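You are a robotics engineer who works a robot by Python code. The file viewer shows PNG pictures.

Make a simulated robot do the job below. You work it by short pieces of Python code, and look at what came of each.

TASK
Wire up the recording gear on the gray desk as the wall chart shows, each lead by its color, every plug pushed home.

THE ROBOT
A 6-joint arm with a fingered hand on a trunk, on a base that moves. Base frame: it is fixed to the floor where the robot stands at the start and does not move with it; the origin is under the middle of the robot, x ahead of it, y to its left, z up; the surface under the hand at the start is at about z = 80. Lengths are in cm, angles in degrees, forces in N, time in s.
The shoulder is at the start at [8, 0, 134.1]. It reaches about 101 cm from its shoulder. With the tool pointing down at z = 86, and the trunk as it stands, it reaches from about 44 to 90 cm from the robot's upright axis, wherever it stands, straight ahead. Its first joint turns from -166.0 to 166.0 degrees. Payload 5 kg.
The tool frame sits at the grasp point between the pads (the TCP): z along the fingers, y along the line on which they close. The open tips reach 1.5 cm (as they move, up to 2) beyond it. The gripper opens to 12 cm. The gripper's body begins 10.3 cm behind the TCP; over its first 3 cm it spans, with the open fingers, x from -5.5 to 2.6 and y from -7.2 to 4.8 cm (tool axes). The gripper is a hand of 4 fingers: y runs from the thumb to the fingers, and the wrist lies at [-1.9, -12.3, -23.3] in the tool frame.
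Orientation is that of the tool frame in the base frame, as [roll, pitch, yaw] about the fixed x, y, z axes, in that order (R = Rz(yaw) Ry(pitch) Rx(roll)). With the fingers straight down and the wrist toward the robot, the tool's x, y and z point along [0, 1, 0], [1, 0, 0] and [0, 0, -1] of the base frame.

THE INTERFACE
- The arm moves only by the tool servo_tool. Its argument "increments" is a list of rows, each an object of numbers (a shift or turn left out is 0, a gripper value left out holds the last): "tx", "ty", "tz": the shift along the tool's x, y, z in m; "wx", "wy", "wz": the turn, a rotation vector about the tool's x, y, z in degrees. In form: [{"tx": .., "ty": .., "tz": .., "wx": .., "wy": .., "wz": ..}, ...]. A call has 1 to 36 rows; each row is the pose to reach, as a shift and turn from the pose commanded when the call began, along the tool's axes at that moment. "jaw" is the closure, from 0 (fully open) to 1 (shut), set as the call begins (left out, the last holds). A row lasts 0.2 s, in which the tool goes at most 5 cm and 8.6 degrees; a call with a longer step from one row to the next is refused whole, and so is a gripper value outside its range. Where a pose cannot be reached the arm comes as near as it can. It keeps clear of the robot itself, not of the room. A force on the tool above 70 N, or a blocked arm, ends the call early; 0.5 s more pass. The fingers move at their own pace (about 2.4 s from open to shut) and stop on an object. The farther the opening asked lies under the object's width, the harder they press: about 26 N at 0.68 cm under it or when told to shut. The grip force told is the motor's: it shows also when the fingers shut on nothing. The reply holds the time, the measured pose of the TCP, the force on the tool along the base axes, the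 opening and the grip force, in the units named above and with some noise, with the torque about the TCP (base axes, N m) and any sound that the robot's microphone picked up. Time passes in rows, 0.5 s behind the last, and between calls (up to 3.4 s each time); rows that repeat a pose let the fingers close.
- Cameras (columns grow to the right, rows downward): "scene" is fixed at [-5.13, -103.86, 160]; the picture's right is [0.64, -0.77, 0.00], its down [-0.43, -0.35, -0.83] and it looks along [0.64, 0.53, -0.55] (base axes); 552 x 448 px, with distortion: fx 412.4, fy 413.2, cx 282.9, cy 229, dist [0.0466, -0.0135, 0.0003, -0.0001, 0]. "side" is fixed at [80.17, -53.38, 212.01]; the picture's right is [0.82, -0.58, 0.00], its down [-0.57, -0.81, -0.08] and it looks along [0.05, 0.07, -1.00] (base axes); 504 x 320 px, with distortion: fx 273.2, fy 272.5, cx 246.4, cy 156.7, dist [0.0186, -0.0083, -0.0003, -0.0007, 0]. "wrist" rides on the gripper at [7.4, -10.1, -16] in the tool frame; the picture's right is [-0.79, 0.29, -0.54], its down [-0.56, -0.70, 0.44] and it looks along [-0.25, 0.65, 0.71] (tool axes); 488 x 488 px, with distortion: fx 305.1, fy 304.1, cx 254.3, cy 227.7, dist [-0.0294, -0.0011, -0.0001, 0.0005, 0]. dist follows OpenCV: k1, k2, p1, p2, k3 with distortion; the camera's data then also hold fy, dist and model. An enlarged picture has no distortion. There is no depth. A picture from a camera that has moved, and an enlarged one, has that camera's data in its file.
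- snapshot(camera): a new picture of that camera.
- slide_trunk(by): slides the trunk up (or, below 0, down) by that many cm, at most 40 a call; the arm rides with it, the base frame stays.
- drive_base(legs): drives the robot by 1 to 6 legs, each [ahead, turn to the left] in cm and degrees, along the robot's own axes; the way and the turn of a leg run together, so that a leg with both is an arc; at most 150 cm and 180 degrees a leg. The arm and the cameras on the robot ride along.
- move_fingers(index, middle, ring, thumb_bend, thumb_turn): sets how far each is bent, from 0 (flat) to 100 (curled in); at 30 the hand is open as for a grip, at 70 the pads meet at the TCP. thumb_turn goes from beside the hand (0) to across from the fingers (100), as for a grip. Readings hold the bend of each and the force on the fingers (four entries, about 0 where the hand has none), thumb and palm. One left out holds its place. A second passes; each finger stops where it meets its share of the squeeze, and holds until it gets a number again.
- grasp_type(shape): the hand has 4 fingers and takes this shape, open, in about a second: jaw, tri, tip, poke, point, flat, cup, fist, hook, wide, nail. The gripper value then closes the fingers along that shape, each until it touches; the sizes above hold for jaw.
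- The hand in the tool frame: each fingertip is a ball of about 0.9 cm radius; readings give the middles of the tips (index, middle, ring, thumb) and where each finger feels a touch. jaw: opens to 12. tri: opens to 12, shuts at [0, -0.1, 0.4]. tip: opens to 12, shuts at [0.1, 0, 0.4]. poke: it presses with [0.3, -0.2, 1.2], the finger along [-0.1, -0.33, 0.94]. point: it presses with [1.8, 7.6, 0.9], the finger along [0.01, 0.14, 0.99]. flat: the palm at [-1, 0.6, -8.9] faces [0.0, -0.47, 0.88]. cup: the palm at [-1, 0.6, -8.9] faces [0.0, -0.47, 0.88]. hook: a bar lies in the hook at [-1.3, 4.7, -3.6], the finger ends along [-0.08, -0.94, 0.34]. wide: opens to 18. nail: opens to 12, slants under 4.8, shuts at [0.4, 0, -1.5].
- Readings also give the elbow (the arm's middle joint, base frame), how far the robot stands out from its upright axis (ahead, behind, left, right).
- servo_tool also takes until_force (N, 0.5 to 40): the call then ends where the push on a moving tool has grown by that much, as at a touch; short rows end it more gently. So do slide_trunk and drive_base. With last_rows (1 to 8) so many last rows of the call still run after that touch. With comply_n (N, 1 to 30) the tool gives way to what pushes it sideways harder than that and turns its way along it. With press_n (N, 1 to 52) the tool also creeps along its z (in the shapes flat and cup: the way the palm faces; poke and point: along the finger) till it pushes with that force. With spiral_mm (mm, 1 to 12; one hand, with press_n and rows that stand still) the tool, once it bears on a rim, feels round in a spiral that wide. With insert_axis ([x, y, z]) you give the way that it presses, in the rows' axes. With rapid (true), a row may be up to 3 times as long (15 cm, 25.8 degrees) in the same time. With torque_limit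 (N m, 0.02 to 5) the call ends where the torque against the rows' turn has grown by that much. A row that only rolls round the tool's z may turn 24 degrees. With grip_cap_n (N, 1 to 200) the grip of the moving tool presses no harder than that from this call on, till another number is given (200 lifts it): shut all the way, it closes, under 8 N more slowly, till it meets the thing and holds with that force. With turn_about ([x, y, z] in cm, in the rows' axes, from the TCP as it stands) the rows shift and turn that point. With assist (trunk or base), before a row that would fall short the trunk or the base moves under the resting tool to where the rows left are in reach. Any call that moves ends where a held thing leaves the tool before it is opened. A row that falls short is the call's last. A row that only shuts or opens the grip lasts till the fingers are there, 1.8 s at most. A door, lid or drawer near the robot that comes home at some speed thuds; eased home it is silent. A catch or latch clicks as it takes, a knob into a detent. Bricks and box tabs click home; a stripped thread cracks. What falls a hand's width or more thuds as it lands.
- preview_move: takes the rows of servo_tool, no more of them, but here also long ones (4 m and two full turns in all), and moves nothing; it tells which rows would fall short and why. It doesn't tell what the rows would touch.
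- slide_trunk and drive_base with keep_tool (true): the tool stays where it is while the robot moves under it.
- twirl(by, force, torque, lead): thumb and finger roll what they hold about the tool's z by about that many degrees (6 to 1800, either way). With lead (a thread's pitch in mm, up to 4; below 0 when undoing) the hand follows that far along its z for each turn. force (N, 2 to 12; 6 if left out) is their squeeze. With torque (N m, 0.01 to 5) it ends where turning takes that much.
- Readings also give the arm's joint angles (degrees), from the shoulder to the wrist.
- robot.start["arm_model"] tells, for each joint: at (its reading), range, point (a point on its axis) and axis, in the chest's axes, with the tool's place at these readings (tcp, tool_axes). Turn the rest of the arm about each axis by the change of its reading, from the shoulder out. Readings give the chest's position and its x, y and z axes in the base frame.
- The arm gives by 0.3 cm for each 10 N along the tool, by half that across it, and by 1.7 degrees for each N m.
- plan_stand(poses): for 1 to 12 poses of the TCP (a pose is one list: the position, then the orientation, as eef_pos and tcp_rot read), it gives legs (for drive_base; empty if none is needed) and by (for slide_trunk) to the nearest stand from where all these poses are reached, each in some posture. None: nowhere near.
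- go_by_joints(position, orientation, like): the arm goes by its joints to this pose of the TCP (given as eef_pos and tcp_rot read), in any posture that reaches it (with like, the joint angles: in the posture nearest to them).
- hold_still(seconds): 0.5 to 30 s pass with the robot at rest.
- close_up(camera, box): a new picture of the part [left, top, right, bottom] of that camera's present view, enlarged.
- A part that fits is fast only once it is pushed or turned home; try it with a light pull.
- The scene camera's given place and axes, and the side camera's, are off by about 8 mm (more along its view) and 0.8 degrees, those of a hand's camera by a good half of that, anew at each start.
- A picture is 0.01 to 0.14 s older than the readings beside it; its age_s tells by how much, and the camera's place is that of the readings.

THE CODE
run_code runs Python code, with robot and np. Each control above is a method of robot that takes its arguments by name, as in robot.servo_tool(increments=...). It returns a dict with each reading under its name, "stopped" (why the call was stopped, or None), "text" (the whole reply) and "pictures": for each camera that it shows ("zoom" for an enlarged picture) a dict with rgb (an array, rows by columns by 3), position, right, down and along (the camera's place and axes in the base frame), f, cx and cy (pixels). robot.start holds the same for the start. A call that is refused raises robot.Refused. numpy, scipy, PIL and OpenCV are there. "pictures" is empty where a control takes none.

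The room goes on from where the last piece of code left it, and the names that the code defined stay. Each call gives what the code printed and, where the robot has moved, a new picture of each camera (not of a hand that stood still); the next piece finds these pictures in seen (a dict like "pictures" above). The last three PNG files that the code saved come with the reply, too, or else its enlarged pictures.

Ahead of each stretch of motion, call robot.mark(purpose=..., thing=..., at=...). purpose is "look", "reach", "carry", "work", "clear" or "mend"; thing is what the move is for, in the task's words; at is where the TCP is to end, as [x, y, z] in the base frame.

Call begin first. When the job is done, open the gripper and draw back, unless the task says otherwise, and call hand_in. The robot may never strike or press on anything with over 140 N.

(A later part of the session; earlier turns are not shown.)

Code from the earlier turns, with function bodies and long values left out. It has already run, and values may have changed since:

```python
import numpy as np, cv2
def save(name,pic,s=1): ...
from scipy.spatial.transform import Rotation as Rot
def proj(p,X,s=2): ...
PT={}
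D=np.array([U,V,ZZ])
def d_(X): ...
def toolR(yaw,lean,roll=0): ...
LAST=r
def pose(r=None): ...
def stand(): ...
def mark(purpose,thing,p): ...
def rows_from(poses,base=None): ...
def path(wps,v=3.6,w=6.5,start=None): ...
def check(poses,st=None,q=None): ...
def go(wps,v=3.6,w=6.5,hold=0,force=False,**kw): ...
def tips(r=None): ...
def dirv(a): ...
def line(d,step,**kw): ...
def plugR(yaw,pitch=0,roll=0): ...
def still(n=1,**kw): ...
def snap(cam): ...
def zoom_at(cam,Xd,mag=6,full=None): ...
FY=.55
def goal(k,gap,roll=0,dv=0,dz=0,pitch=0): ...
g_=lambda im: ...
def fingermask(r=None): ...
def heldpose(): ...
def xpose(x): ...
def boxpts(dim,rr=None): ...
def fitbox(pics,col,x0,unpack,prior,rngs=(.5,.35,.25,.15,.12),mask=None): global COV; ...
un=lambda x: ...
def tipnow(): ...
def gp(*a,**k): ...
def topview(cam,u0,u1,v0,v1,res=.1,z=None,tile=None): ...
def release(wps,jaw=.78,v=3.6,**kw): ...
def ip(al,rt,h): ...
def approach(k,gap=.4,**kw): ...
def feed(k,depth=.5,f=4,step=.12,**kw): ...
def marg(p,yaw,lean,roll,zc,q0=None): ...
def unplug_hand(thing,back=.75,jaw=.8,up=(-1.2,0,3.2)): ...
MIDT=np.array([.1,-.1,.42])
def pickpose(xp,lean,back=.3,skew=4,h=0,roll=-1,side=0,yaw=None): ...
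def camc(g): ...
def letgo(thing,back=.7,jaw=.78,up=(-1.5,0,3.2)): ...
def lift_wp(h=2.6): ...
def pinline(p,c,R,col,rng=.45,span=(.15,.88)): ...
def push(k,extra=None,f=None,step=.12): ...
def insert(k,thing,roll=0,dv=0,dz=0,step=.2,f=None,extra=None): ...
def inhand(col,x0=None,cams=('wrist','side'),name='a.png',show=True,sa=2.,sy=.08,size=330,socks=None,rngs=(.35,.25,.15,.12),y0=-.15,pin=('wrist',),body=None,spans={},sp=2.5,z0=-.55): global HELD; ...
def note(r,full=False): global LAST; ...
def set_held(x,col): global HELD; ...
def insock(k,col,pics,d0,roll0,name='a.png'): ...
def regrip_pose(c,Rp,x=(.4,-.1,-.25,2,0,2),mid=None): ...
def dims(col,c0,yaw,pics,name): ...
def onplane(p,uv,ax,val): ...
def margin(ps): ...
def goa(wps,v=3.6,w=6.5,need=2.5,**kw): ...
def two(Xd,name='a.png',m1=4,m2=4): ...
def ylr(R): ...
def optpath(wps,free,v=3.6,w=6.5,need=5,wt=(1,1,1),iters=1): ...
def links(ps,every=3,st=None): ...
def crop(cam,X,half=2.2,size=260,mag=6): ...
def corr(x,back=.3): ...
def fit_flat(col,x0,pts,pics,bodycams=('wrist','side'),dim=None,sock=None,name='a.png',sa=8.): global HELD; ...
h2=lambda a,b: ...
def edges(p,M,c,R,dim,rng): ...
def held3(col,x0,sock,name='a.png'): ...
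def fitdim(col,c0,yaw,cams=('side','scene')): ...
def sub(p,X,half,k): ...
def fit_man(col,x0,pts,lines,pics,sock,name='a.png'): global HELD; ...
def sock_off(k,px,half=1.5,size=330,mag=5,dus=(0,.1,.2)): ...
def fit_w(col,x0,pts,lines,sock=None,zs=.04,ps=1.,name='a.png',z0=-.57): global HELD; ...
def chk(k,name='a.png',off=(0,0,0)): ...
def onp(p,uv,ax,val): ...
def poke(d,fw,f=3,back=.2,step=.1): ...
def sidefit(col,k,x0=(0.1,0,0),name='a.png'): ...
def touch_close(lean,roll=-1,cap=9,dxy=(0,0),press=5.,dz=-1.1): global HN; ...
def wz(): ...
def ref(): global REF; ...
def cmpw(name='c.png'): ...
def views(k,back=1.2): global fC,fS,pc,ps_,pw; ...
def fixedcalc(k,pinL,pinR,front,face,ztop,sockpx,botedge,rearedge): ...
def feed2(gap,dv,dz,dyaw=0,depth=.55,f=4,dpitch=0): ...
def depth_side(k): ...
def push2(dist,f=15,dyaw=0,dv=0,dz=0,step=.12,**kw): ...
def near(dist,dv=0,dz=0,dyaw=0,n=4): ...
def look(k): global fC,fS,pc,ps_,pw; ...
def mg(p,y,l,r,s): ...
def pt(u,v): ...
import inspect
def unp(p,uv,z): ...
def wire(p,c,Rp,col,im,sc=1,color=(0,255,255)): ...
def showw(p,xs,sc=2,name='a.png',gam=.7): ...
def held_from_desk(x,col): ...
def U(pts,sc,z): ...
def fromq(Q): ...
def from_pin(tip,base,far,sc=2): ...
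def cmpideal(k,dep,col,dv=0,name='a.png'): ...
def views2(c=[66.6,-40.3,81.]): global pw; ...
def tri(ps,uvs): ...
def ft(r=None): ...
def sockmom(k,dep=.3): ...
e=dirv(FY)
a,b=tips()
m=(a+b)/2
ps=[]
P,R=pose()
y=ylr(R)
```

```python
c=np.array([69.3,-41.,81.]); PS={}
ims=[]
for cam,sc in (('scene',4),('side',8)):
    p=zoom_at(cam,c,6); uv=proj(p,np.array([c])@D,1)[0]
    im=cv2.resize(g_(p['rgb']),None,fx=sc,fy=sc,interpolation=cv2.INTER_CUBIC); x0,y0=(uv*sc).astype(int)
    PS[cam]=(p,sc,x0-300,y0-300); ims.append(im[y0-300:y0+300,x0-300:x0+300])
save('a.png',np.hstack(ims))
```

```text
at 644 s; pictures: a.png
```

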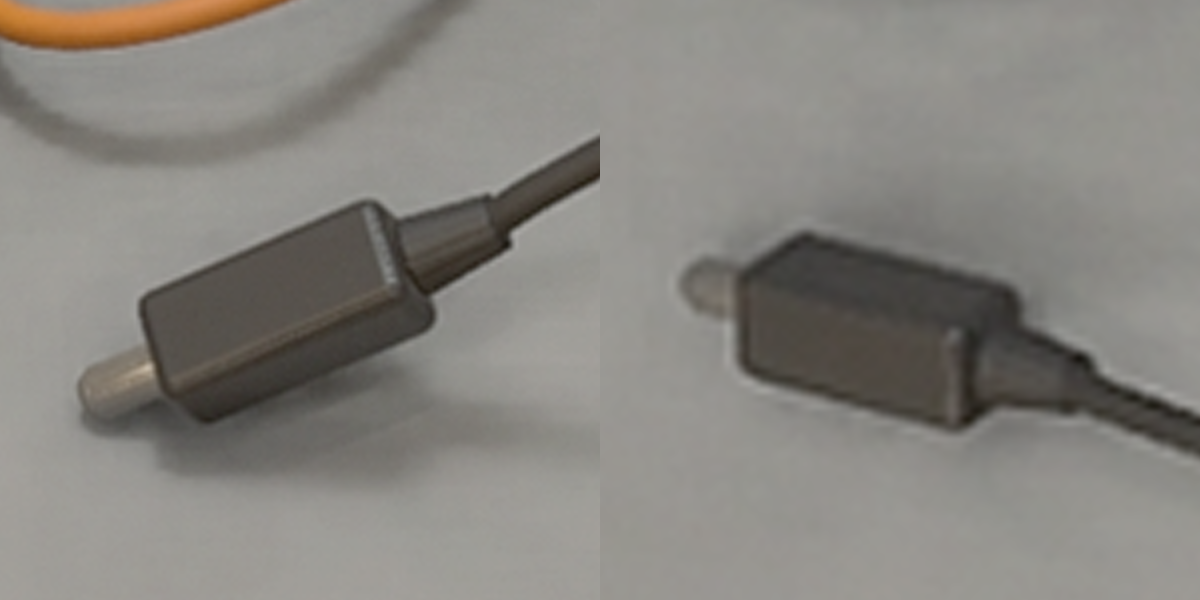

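```python
from scipy.optimize import least_squares
L_=1.33; h_=.53
def fitpts(obs,x0):
    def f(x):
        Rp=plugR(*x[3:]); r=[]
        for p,loc,uv in obs: r+=list((proj(p,np.array([x[:3]+Rp@np.array(loc)])@D,1)[0]-uv)*np.linalg.norm(D@np.array(p['position'])-x[:3])/p['f'])
        return np.array(r)
    r=least_squares(f,np.array(x0,float)); print(r.x.round(2),'res cm',np.abs(r.fun).max().round(2),r.fun.round(2)); return r.x
def ob(cam,loc,uv,off=0):
    p,sc,x0,y0=PS[cam]; return (p,loc,(np.array([uv[0]-off+x0,uv[1]+y0])+.5)/sc-.5)
obs=[ob('scene',(2.33,0,0),(82,400)),ob('scene',(-2.42,0,0),(502,220)),
     ob('scene',(L_,-h_,h_),(145,300)),ob('scene',(-L_,-h_,h_),(368,203)),ob('scene',(-L_,h_,h_),(398,290)),ob('scene',(L_,h_,h_),(168,391)),
     ob('side',(2.33,0,0),(683,282),600),ob('side',(-2.42,0,0),(1087,384),600),
     ob('side',(L_,-h_,h_),(742,282),600),ob('side',(-L_,-h_,h_),(955,335),600),ob('side',(-L_,h_,h_),(955,425),600),ob('side',(L_,h_,h_),(742,372),600)]
xK=fitpts(obs,[69.3,-41,81.2,150,-20,-20])
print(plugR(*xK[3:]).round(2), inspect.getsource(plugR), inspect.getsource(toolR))
```

```text
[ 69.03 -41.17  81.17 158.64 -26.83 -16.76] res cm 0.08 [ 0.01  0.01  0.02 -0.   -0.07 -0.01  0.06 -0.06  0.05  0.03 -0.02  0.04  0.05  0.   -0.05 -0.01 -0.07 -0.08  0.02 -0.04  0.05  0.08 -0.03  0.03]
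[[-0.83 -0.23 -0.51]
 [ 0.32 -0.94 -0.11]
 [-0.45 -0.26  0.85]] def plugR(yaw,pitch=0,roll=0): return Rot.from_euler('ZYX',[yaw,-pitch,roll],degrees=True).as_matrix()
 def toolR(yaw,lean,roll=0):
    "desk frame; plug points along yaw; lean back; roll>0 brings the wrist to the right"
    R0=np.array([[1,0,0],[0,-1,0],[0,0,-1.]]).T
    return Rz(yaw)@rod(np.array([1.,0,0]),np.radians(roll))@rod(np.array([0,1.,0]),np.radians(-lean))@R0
at 644 s; pictures: none, as the robot has not moved
```

```python
cK=xK[:3]+[0.05,.15,0]
def grasp(c,ypr,li,skew=6,rfrac=.5,back=.4,up=.15,h=0):
    Rp=plugR(ypr[0],ypr[1],ypr[2]*rfrac); R=Rp@toolR(-skew,li,-1); m=c-Rp[:,0]*back+Rp[:,2]*up+[0,0,h]
    return tuple(m-R@MIDT)+tuple(ylr(R))
st=stand(); print(st); S_=d_(PT['rP'])
for li in (12,15,18):
    gk=grasp(cK,xK[3:],li); print(li,np.round(gk,1),[ (dz,mg(np.array(gk[:3]),*gk[3:],list(st[:3])+[st[3]+dz]),mg(S_+[-1.2,0,.6],-6,li,-1,list(st[:3])+[st[3]+dz])) for dz in (0,2,4)])
```

```text
(np.float64(16.371191365634644), np.float64(-27.037079969363738), np.float64(1.617132206954626), np.float64(132.32))
12 [ 69.3 -41.1  81.9 157.5 -14.3 -11.1] [(0, '10(100,-104)', '14(16,-92)'), (2, '12(97,-102)', '--'), (4, '14(94,-100)', '--')]
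15 [ 69.4 -41.1  81.9 157.5 -11.3 -11.1] [(0, '8(98,-106)', '19(29,-95)'), (2, '10(95,-104)', '15(17,-89)'), (4, '12(92,-102)', '--')]
18 [ 69.4 -41.1  81.9 157.5  -8.3 -11.1] [(0, '6(95,-108)', '18(35,-96)'), (2, '8(93,-106)', '22(28,-92)'), (4, '10(90,-104)', '11(13,-85)')]
at 644 s; pictures: none, as the robot has not moved
```

```python
gk=grasp(cK,xK[3:],16); gh=grasp(cK,xK[3:],16,h=1.5)
W=[(77,-62,91,48,8,-2),(68.5,-49,88.5,120,-2,-6),(68.6,-42,85.2,152,-9,-10),gh]
ps=path(W); check(ps); links(ps)
mark('reach','black lead, second plug',gk[:3])
r=go(W,jaw=.82)
pw=zoom_at('wrist',cK,4.2)
im=cv2.resize(g_(pw['rgb']),None,fx=1.8,fy=1.8,interpolation=cv2.INTER_CUBIC)
wire(pw,cK,plugR(*xK[3:]),'bk',im,1.8); save('a.png',im)
a,b=tips(); print(a,b)
```

```text
n 28 margin 6 [  41.   14.  104.   51. -109.  -81.] err 0.00 maxdq 9 elbow z 94 end [  40.   14.   99.   53. -109.  -88.]
0 [ 88. -66.  88.] [-4. 13. -1.] [ 26.  40.  67. -32. -82.  72.] elb [ 51. -39. 104.] wr [ 82. -53. 110.] cam [ 92. -56. 105.]
3 [ 84. -65.  89.] [13. 12. -1.] [ 30.  32.  85. -21. -82.  48.] elb [ 46. -39. 100.] wr [ 74. -54. 112.] cam [ 85. -54. 106.]
6 [ 80. -63.  91.] [32. 10. -2.] [ 35.  26.  97.  -8. -84.  25.] elb [ 42. -39.  98.] wr [ 68. -56. 113.] cam [ 78. -52. 107.]
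9 [ 76. -62.  91.] [51.  8. -2.] [ 40.  23. 103.   6. -87.   5.] elb [ 40. -39.  96.] wr [ 63. -57. 113.] cam [ 71. -51. 108.]
12 [ 73. -59.  91.] [70.  5. -3.] [ 43.  20. 107.  18. -91. -14.] elb [ 38. -39.  96.] wr [ 60. -58. 113.] cam [ 65. -50. 107.]
15 [ 71. -55.  90.] [89.  3. -4.] [ 46.  18. 110.  29. -96. -31.] elb [ 36. -38.  95.] wr [ 57. -58. 112.] cam [ 60. -49. 106.]
18 [ 69. -51.  89.] [108.   0.  -5.] [  46.   16.  111.   37. -101.  -47.] elb [ 35. -37.  94.] wr [ 56. -58. 111.] cam [ 56. -48. 104.]
21 [ 69. -48.  88.] [127.  -3.  -7.] [  44.   15.  109.   44. -105.  -61.] elb [ 35. -36.  94.] wr [ 57. -57. 110.] cam [ 54. -48. 102.]
24 [ 69. -43.  86.] [145.  -7.  -9.] [  42.   14.  106.   50. -108.  -76.] elb [ 35. -36.  94.] wr [ 59. -56. 107.] cam [ 54. -48. 100.]
27 [ 69. -41.  83.] [157. -10. -11.] [  40.   14.   99.   53. -109.  -88.] elb [ 35. -35.  94.] wr [ 61. -56. 104.] cam [ 55. -49.  96.]
n 28 margin 6 [  41.   14.  104.   51. -109.  -81.] err 0.00 maxdq 9 elbow z 94 end [  40.   14.   99.   53. -109.  -88.]
t651 p[ 69.55 -41.17  83.55] ylr[157.  -10.3 -11.1] F[-0.5  0.2 -0.4] w1.8 g0
[ 70.24 -39.26  83.43] [ 68.85 -43.    82.76]
at 651 s; pictures: scene, wrist, side, a.png
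```

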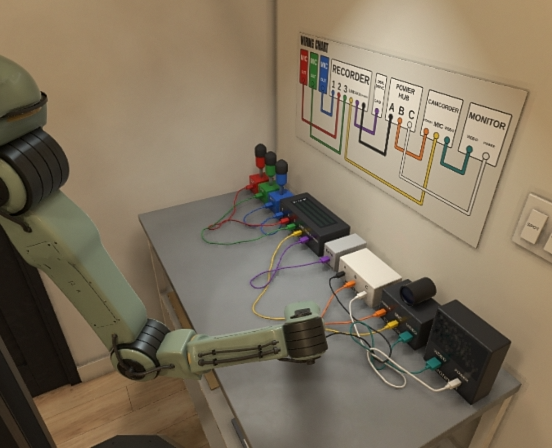

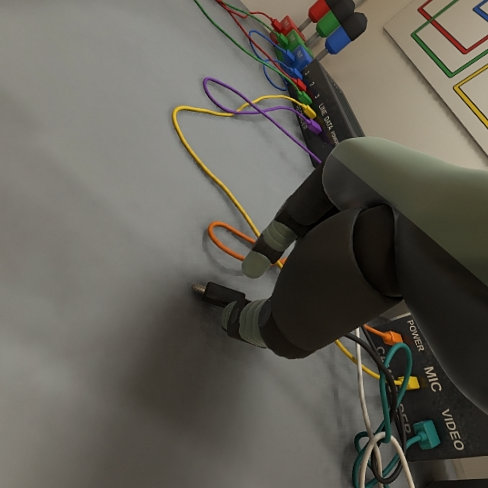

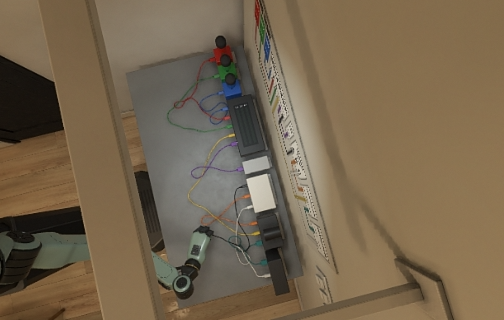

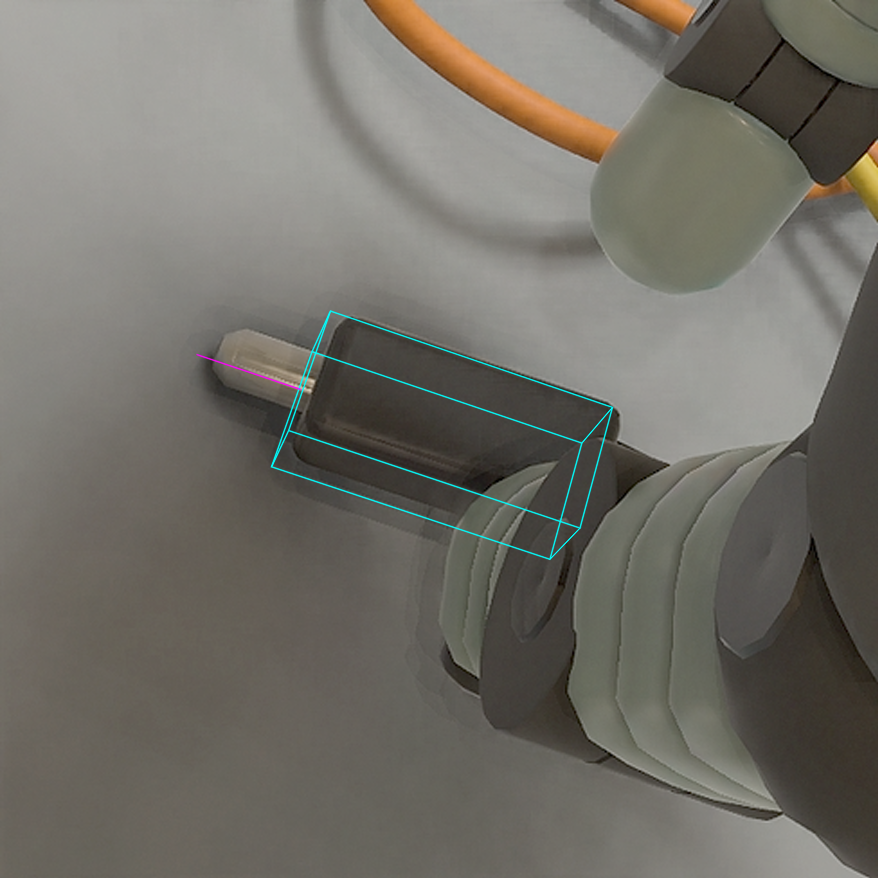

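```python
cK=cK-plugR(*xK[3:])[:,0]*.12+[0,.05,0]
a,b=tips(); m=(a+b)/2; Rp=plugR(xK[3],xK[4],xK[5]*.5); tgt=cK-Rp[:,0]*.4+Rp[:,2]*.15; d=tgt-m; print(tgt,d)
r=line(d,.25,until_force=2.5); a,b=tips(); print(a,b)
r=still(6,jaw=1,grip_cap_n=12); HN=toolR(0,16,-1).T
a,b=tips(); print(a,b)
pw=zoom_at('wrist',cK,4.6)
im=cv2.resize(g_(pw['rgb']),None,fx=2,fy=2,interpolation=cv2.INTER_CUBIC)
wire(pw,cK,plugR(*xK[3:]),'bk',im,2); save('a.png',im)
save('b.png',np.hstack([crop('scene',cK,half=3.5,size=450),crop('side',cK,half=3.5,size=450)]))
```

```text
[ 69.44 -41.14  81.53] [-0.1  -0.01 -1.56]
t653 p[ 69.35 -41.18  82.01] ylr[157.  -10.3 -11. ] F[ 0.9 -1.   0.9] w1.8 g0 STOP:force | touch: [-, -, -, [0.43, -2.49, 1.58]]
[ 70.04 -39.27  81.89] [ 68.65 -43.01  81.23]
t655 p[ 69.36 -41.18  81.99] ylr[157.  -10.3 -11.1] F[0.3 0.6 0.1] w0.6 g12 | touch: [[0.09, 0.56, 0.47], -, -, [0.15, -0.77, 0.32]]
[ 69.76 -39.96  81.69] [ 68.9  -42.49  81.42]
at 655 s; pictures: scene, wrist, side, a.png, b.png
```

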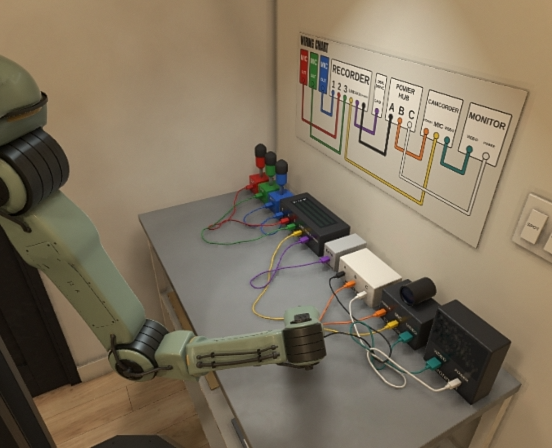

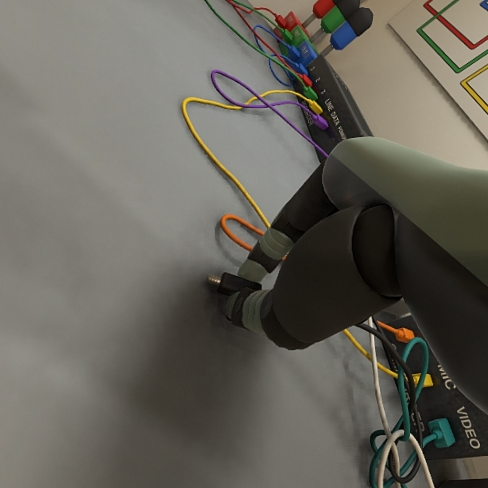

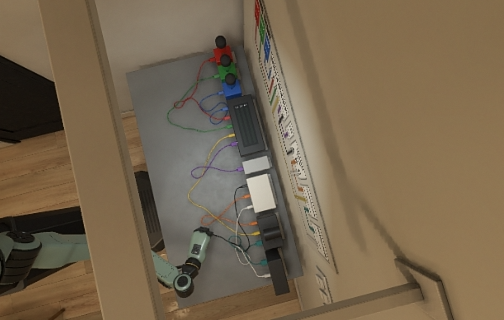

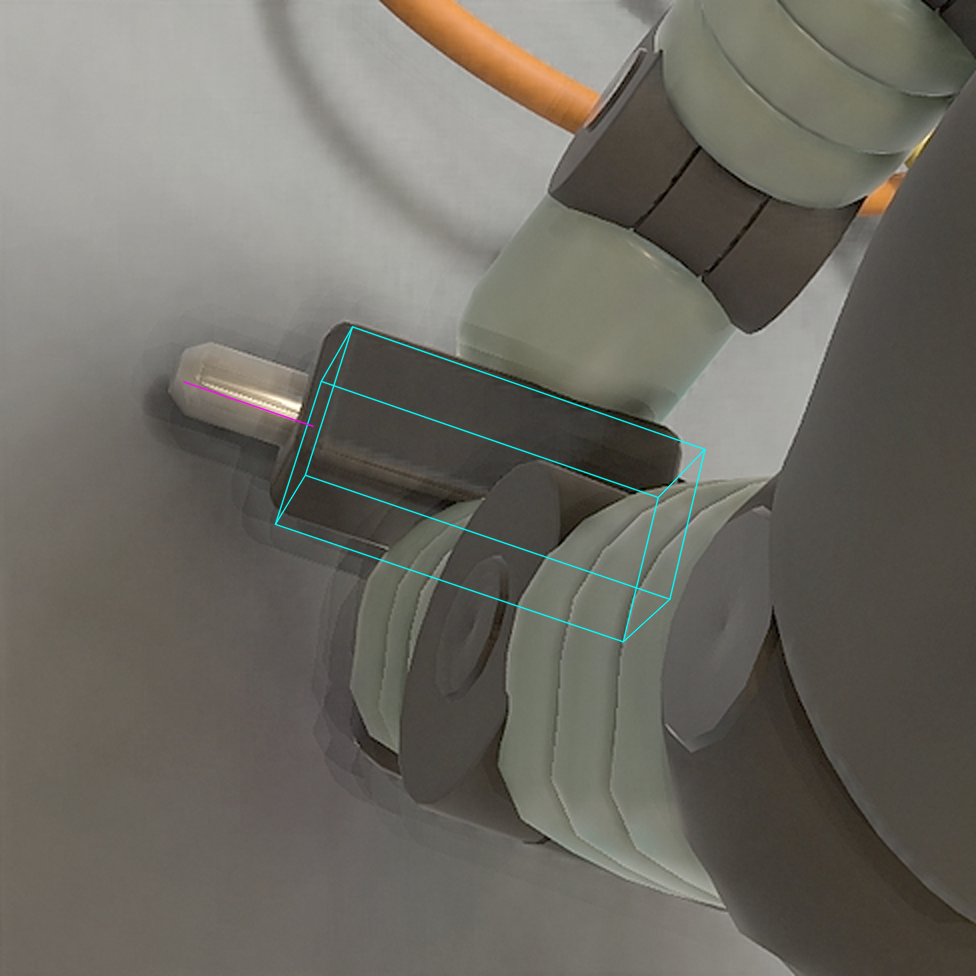

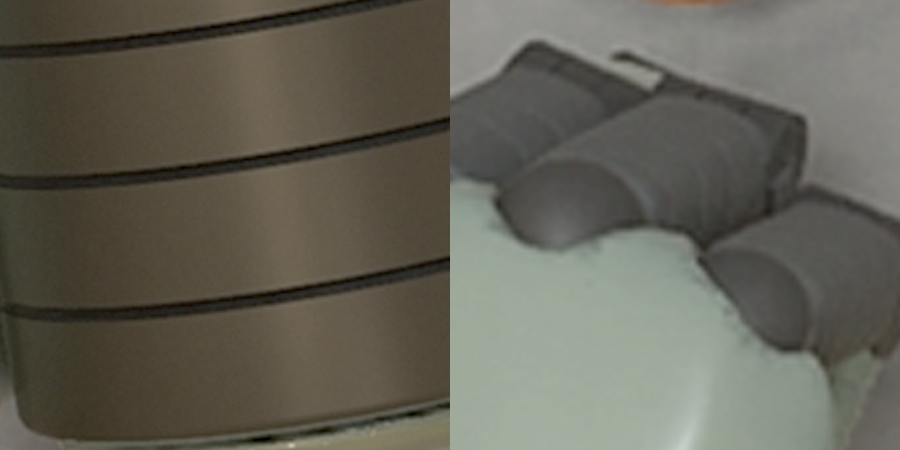

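```python
def held_from(c,ypr,col):
    P,R=pose(); a,b=tips(); Rn=R@HN; Rp=plugR(*ypr)
    e=Rot.from_matrix(Rn.T@Rp).as_euler('ZYX',degrees=True)*[1,-1,1]
    xx=np.r_[Rn.T@(np.array(c)-(a+b)/2),e]; set_held(xx,col); print('held',xx.round(2)); return xx
xh=held_from(cK+plugR(*xK[3:])[:,0]*.12+[0,.03,0],[158.6,-26.8,-11],'bk'); ref()
g=goal('rP',2.0); print(np.round(g,2))
P,R=pose(); y=ylr(R)
W=[(P[0]+.1,P[1]+.2,P[2]+2.4,154,-9,-9),(71,-35,87.3,130,2,-3),(76,-25,88,108,12,-1),(78.5,-19,88,102,14,-1)]
ps=path(W,3.0); check(ps)
mark('carry','black lead plug to recorder power socket',g[:3])
r=go(W,v=3.0,until_force=5)
cmpw('c.png')
save('a.png',topview('scene',66,96,-70,-12,res=.055))
save('b.png',topview('side',66,96,-70,-12,res=.055))
```

```text
held [ 0.48 -0.09 -0.22  6.38  0.05 -2.75]
[88.52 -8.1  84.02 -5.83 15.64  1.72]
n 14 margin 6 [  38.   14.  103.   50. -109.  -82.] err 0.01 maxdq 8 elbow z 93 end [  5.  14. 111.  20. -89.  -4.]
n 14 margin 6 [  38.   14.  103.   50. -109.  -82.] err 0.01 maxdq 8 elbow z 93 end [  5.  14. 111.  20. -89.  -4.]
t666 p[ 78.51 -18.82  87.99] ylr[102.4  14.2  -1.3] F[ 0.8 -1.8 -0.7] w0.6 g12 | touch: [[0.27, 0.59, 0.59], -, -, [0.07, -0.59, 0.45]]
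at 666 s; pictures: scene, wrist, side, c.png, a.png, b.png
```

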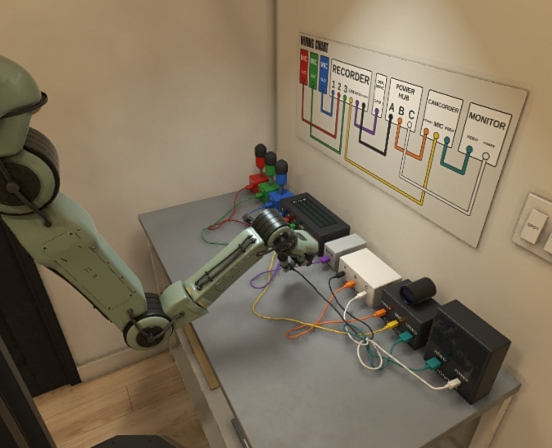

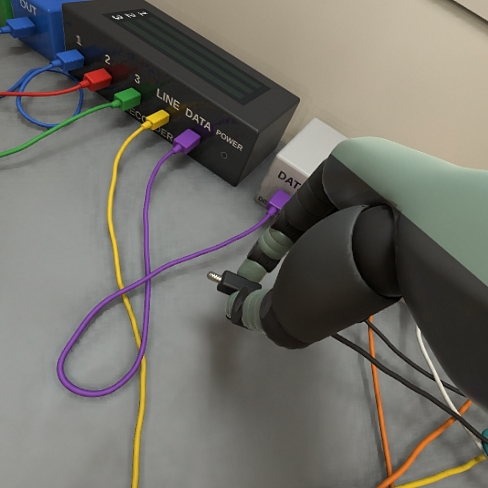

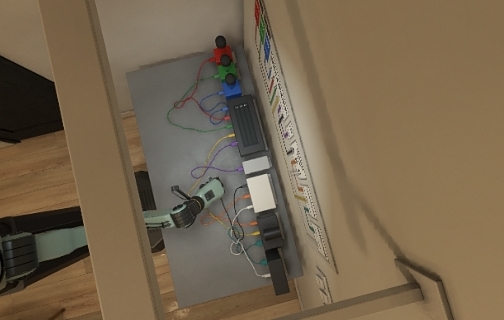

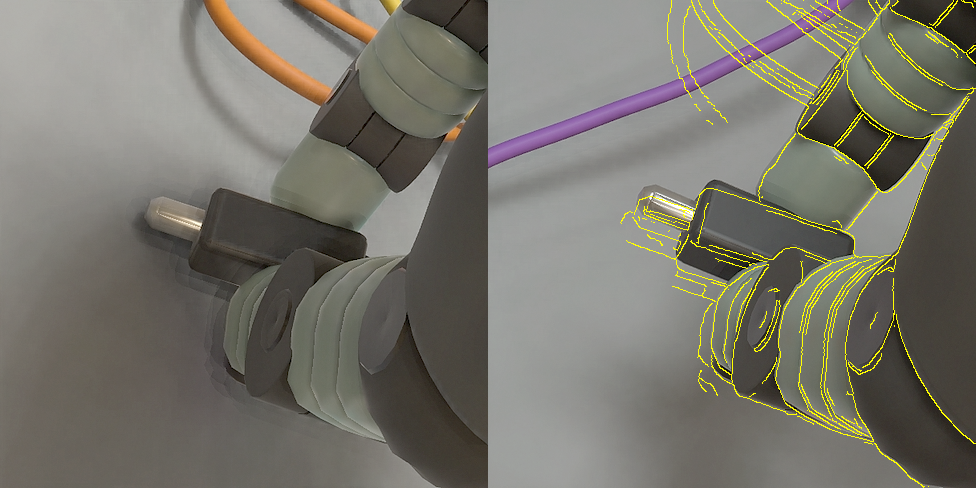

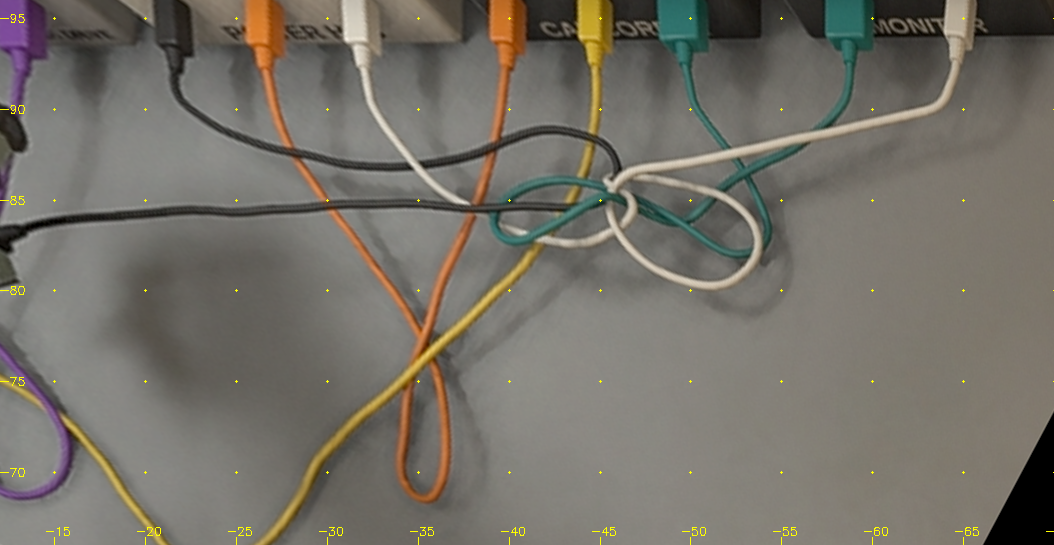

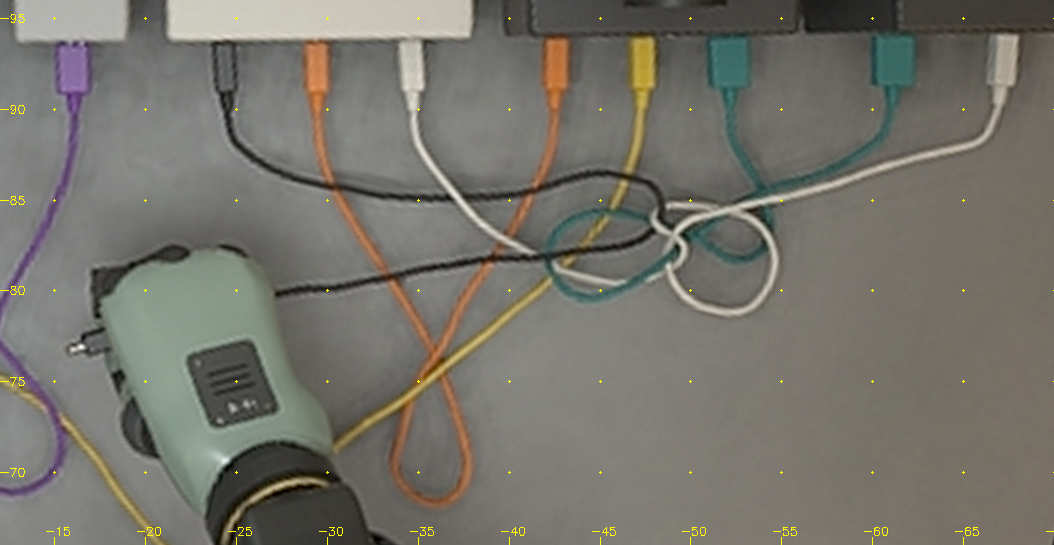

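```python
save('a.png',np.hstack([crop('scene',[83,-48,83],half=7,size=600),crop('side',[83,-48,83],half=7,size=600)]))
```

```text
at 666 s; pictures: a.png
```

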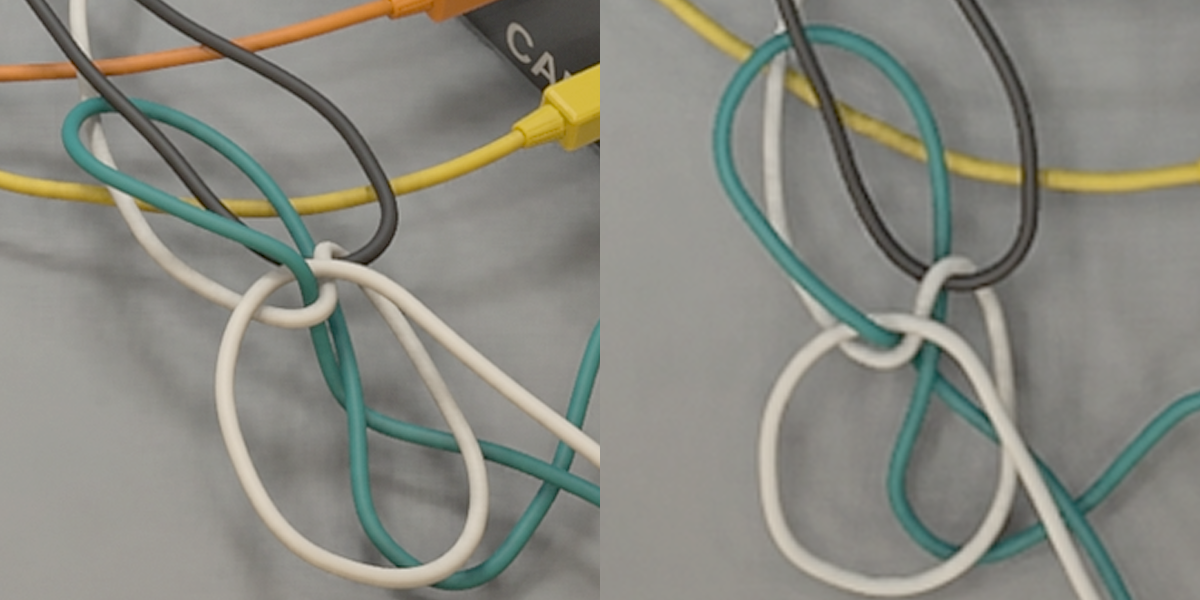

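```python
W=[(80.3,-12,87.6,96,15,-1),(82,-4.5,87.2,90,15,-1)]
r=go(W,v=1.6,until_force=4)
cmpw('c.png')
save('a.png',np.hstack([crop('scene',[84,-45,83],half=9,size=600),crop('side',[84,-45,83],half=9,size=600)]))
save('b.png',topview('side',66,96,-70,2,res=.065))
```

```text
n 12 margin 26 [  4.  13. 111.  20. -89.  -4.] err 0.00 maxdq 3 elbow z 94 end [-16.  18. 103.   1. -81.  23.]
t673 p[82.01 -4.38 87.13] ylr[89.7 14.8 -0.8] F[-0.5 -0.9 -0.8] w0.6 g12 | touch: [[0.2, 0.56, 0.47], -, -, [0.08, -0.63, 0.41]]
at 673 s; pictures: scene, wrist, side, c.png, a.png, b.png
```

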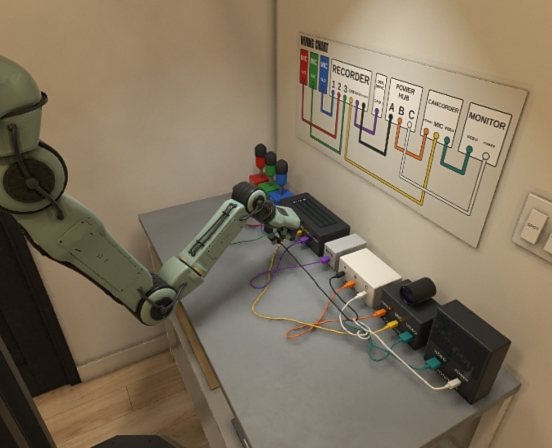

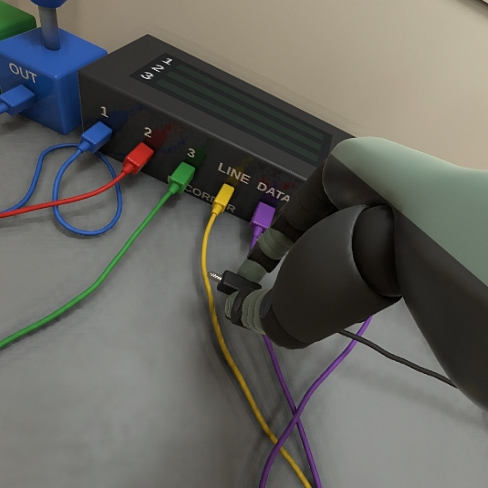

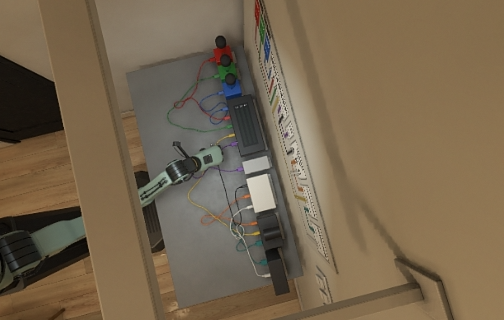

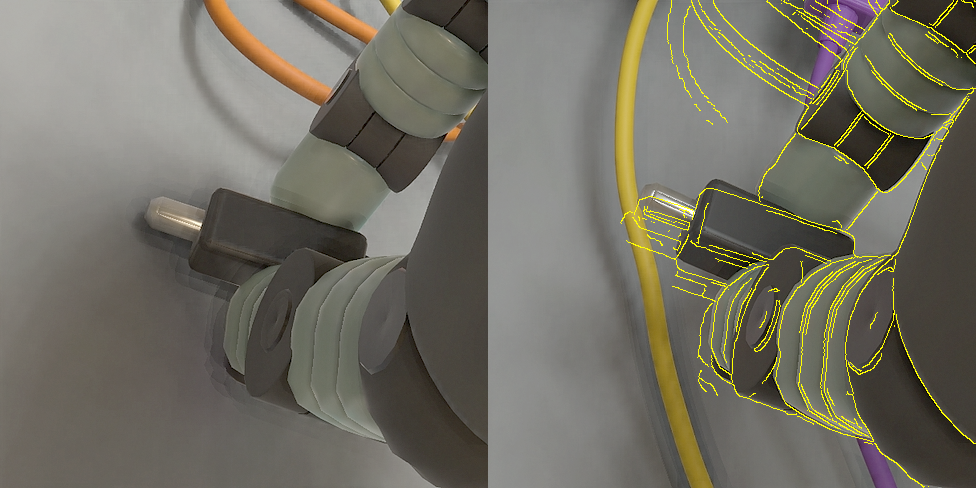

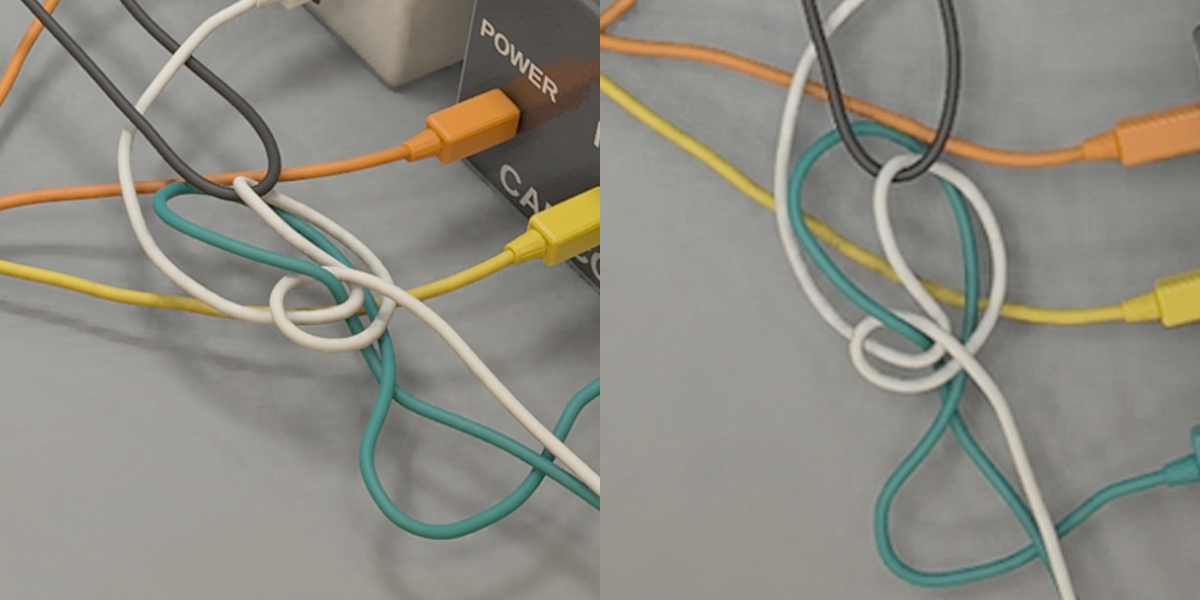

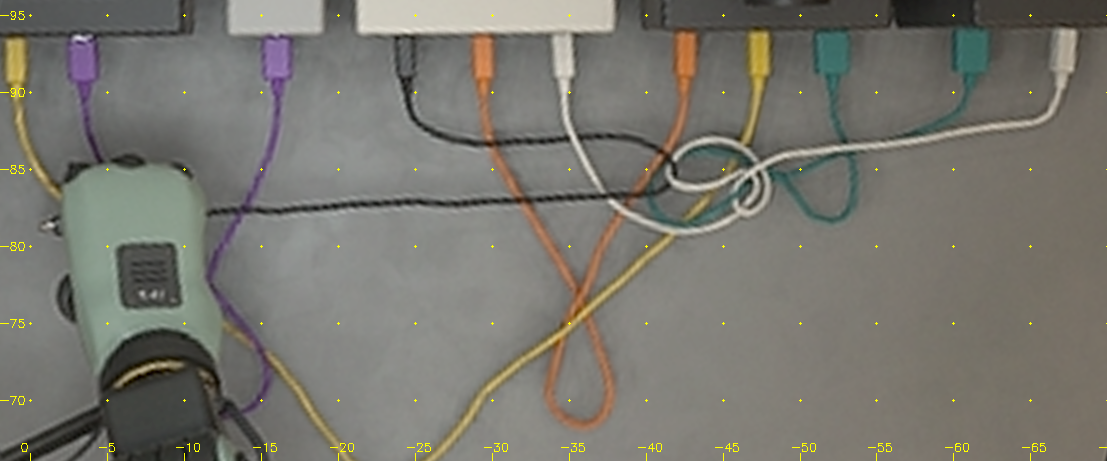

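```python
g=goal('rP',2.0,roll=-2.7); print(np.round(g,2))
W=[(84,-6.8,86.9,48,15.5,-1),(86.6,-8.0,85.3,5,15.6,-1),g]
r=goa(W,v=2.0,w=6.5)
cmpw('c.png')
c,Rp=heldpose(); PS={}; ims=[]
for cam,sc,mag in (('wrist',1.25,4.6),('side',9,6),('scene',6,6)):
    p=zoom_at(cam,c+[1.2,0,0],mag); uv=proj(p,np.array([c+[1.2,0,0]])@D,1)[0]
    im=cv2.resize(g_(p['rgb']),None,fx=sc,fy=sc,interpolation=cv2.INTER_CUBIC); wire(p,c,Rp,'bk',im,sc)
    u_=(proj(p,np.array([d_(PT['rP'])])@D,1)[0]*sc).astype(int); cv2.circle(im,tuple(u_.tolist()),4,(255,255,0),1)
    x0,y0=(uv*sc).astype(int); x0=max(x0,280); y0=min(max(y0,280),im.shape[0]-280); x0=min(x0,im.shape[1]-280)
    PS[cam]=(p,sc,x0-280,y0-280); ims.append(im[y0-280:y0+280,x0-280:x0+280])
save('a.png',np.hstack(ims[:2])); save('b.png',ims[2]); print(tipnow()-d_(PT['rP']))
```

```text
[88.52 -8.07 84.02 -5.83 15.94 -0.96]
n 17 margin 10 [ -28.   39.   62.  -42. -105.  114.] err 0.01 maxdq 8 elbow z 95 end [ -28.   45.   51.  -40. -104.  123.]
t676 p[88.55 -8.23 84.1 ] ylr[-5.6 16.1 -0.7] F[-0.5  0.5 -0.4] w0.6 g12 | touch: [[0.16, 0.6, 0.5], -, -, [0.13, -0.57, 0.37]]
[-1.96 -0.16  0.09]
at 676 s; pictures: scene, wrist, side, c.png, a.png, b.png
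```

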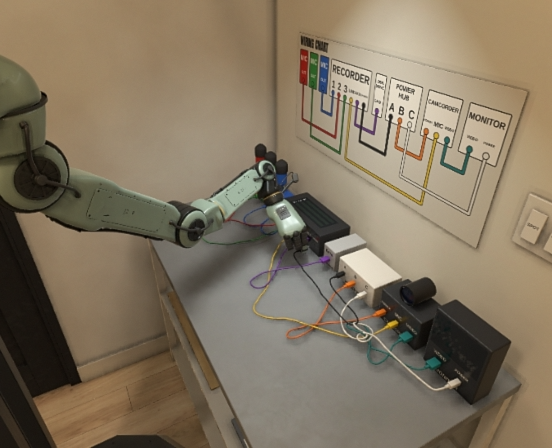

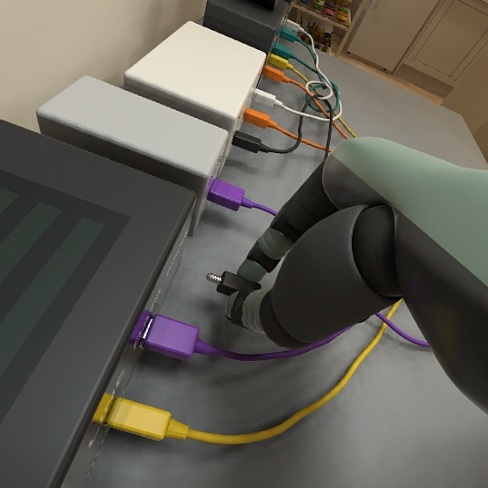

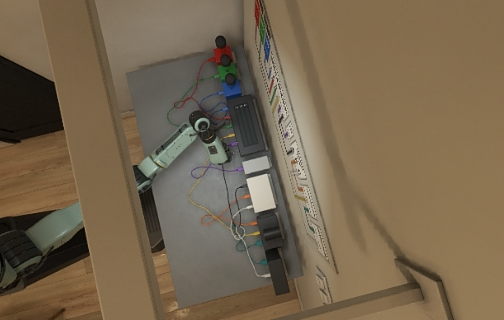

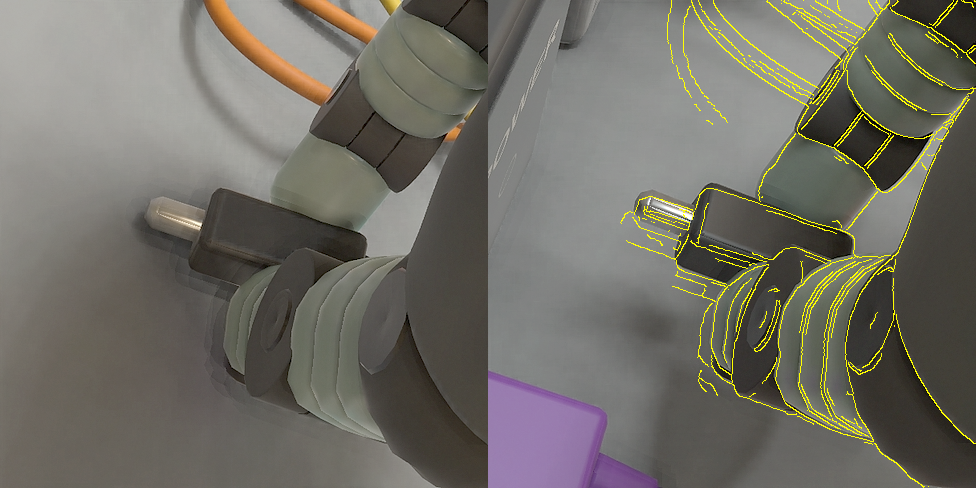

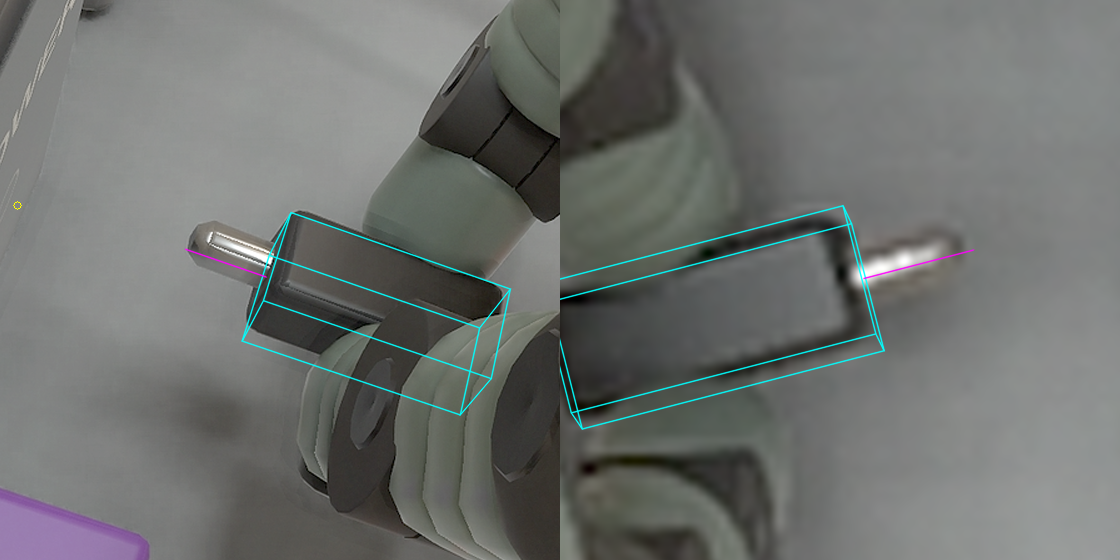

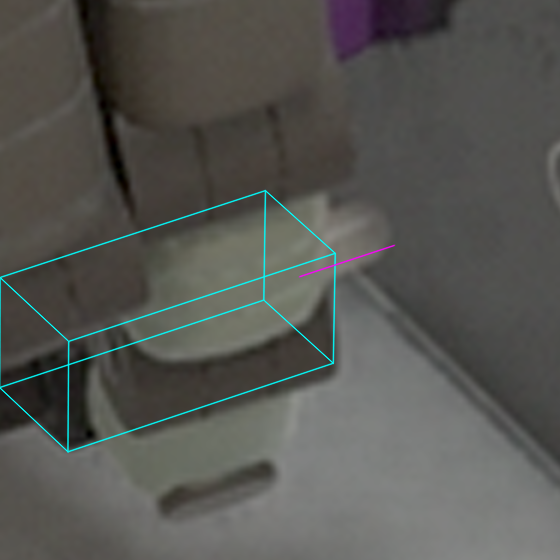

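```python
ims=[crop('wrist',d_(PT[k])-[1.0,0,0],half=2.3,size=400) for k in ('rL','rD','dD')]
save('b.png',np.hstack(ims))
ims=[crop('side',d_(PT[k])-[1.0,0,0],half=2.3,size=300) for k in ('rL','rD','dD','hA')]
save('c.png',np.hstack(ims))
mark('work','black lead plug into recorder power socket',goal('rP',-1.0)[:3])
near(1.55,dv=.13,dz=-.14)
look('rP')
```

```text
t678 p[90.   -7.99 84.09] ylr[-5.6 16.  -0.8] F[-0.3 -0.6  0.5] w0.6 g12 | touch: [[0.08, 0.61, 0.56], -, -, [0.17, -0.53, 0.34]]
tip-sock [-0.52  0.08  0.07]
at 678 s; pictures: scene, wrist, side, b.png, c.png, a.png
```

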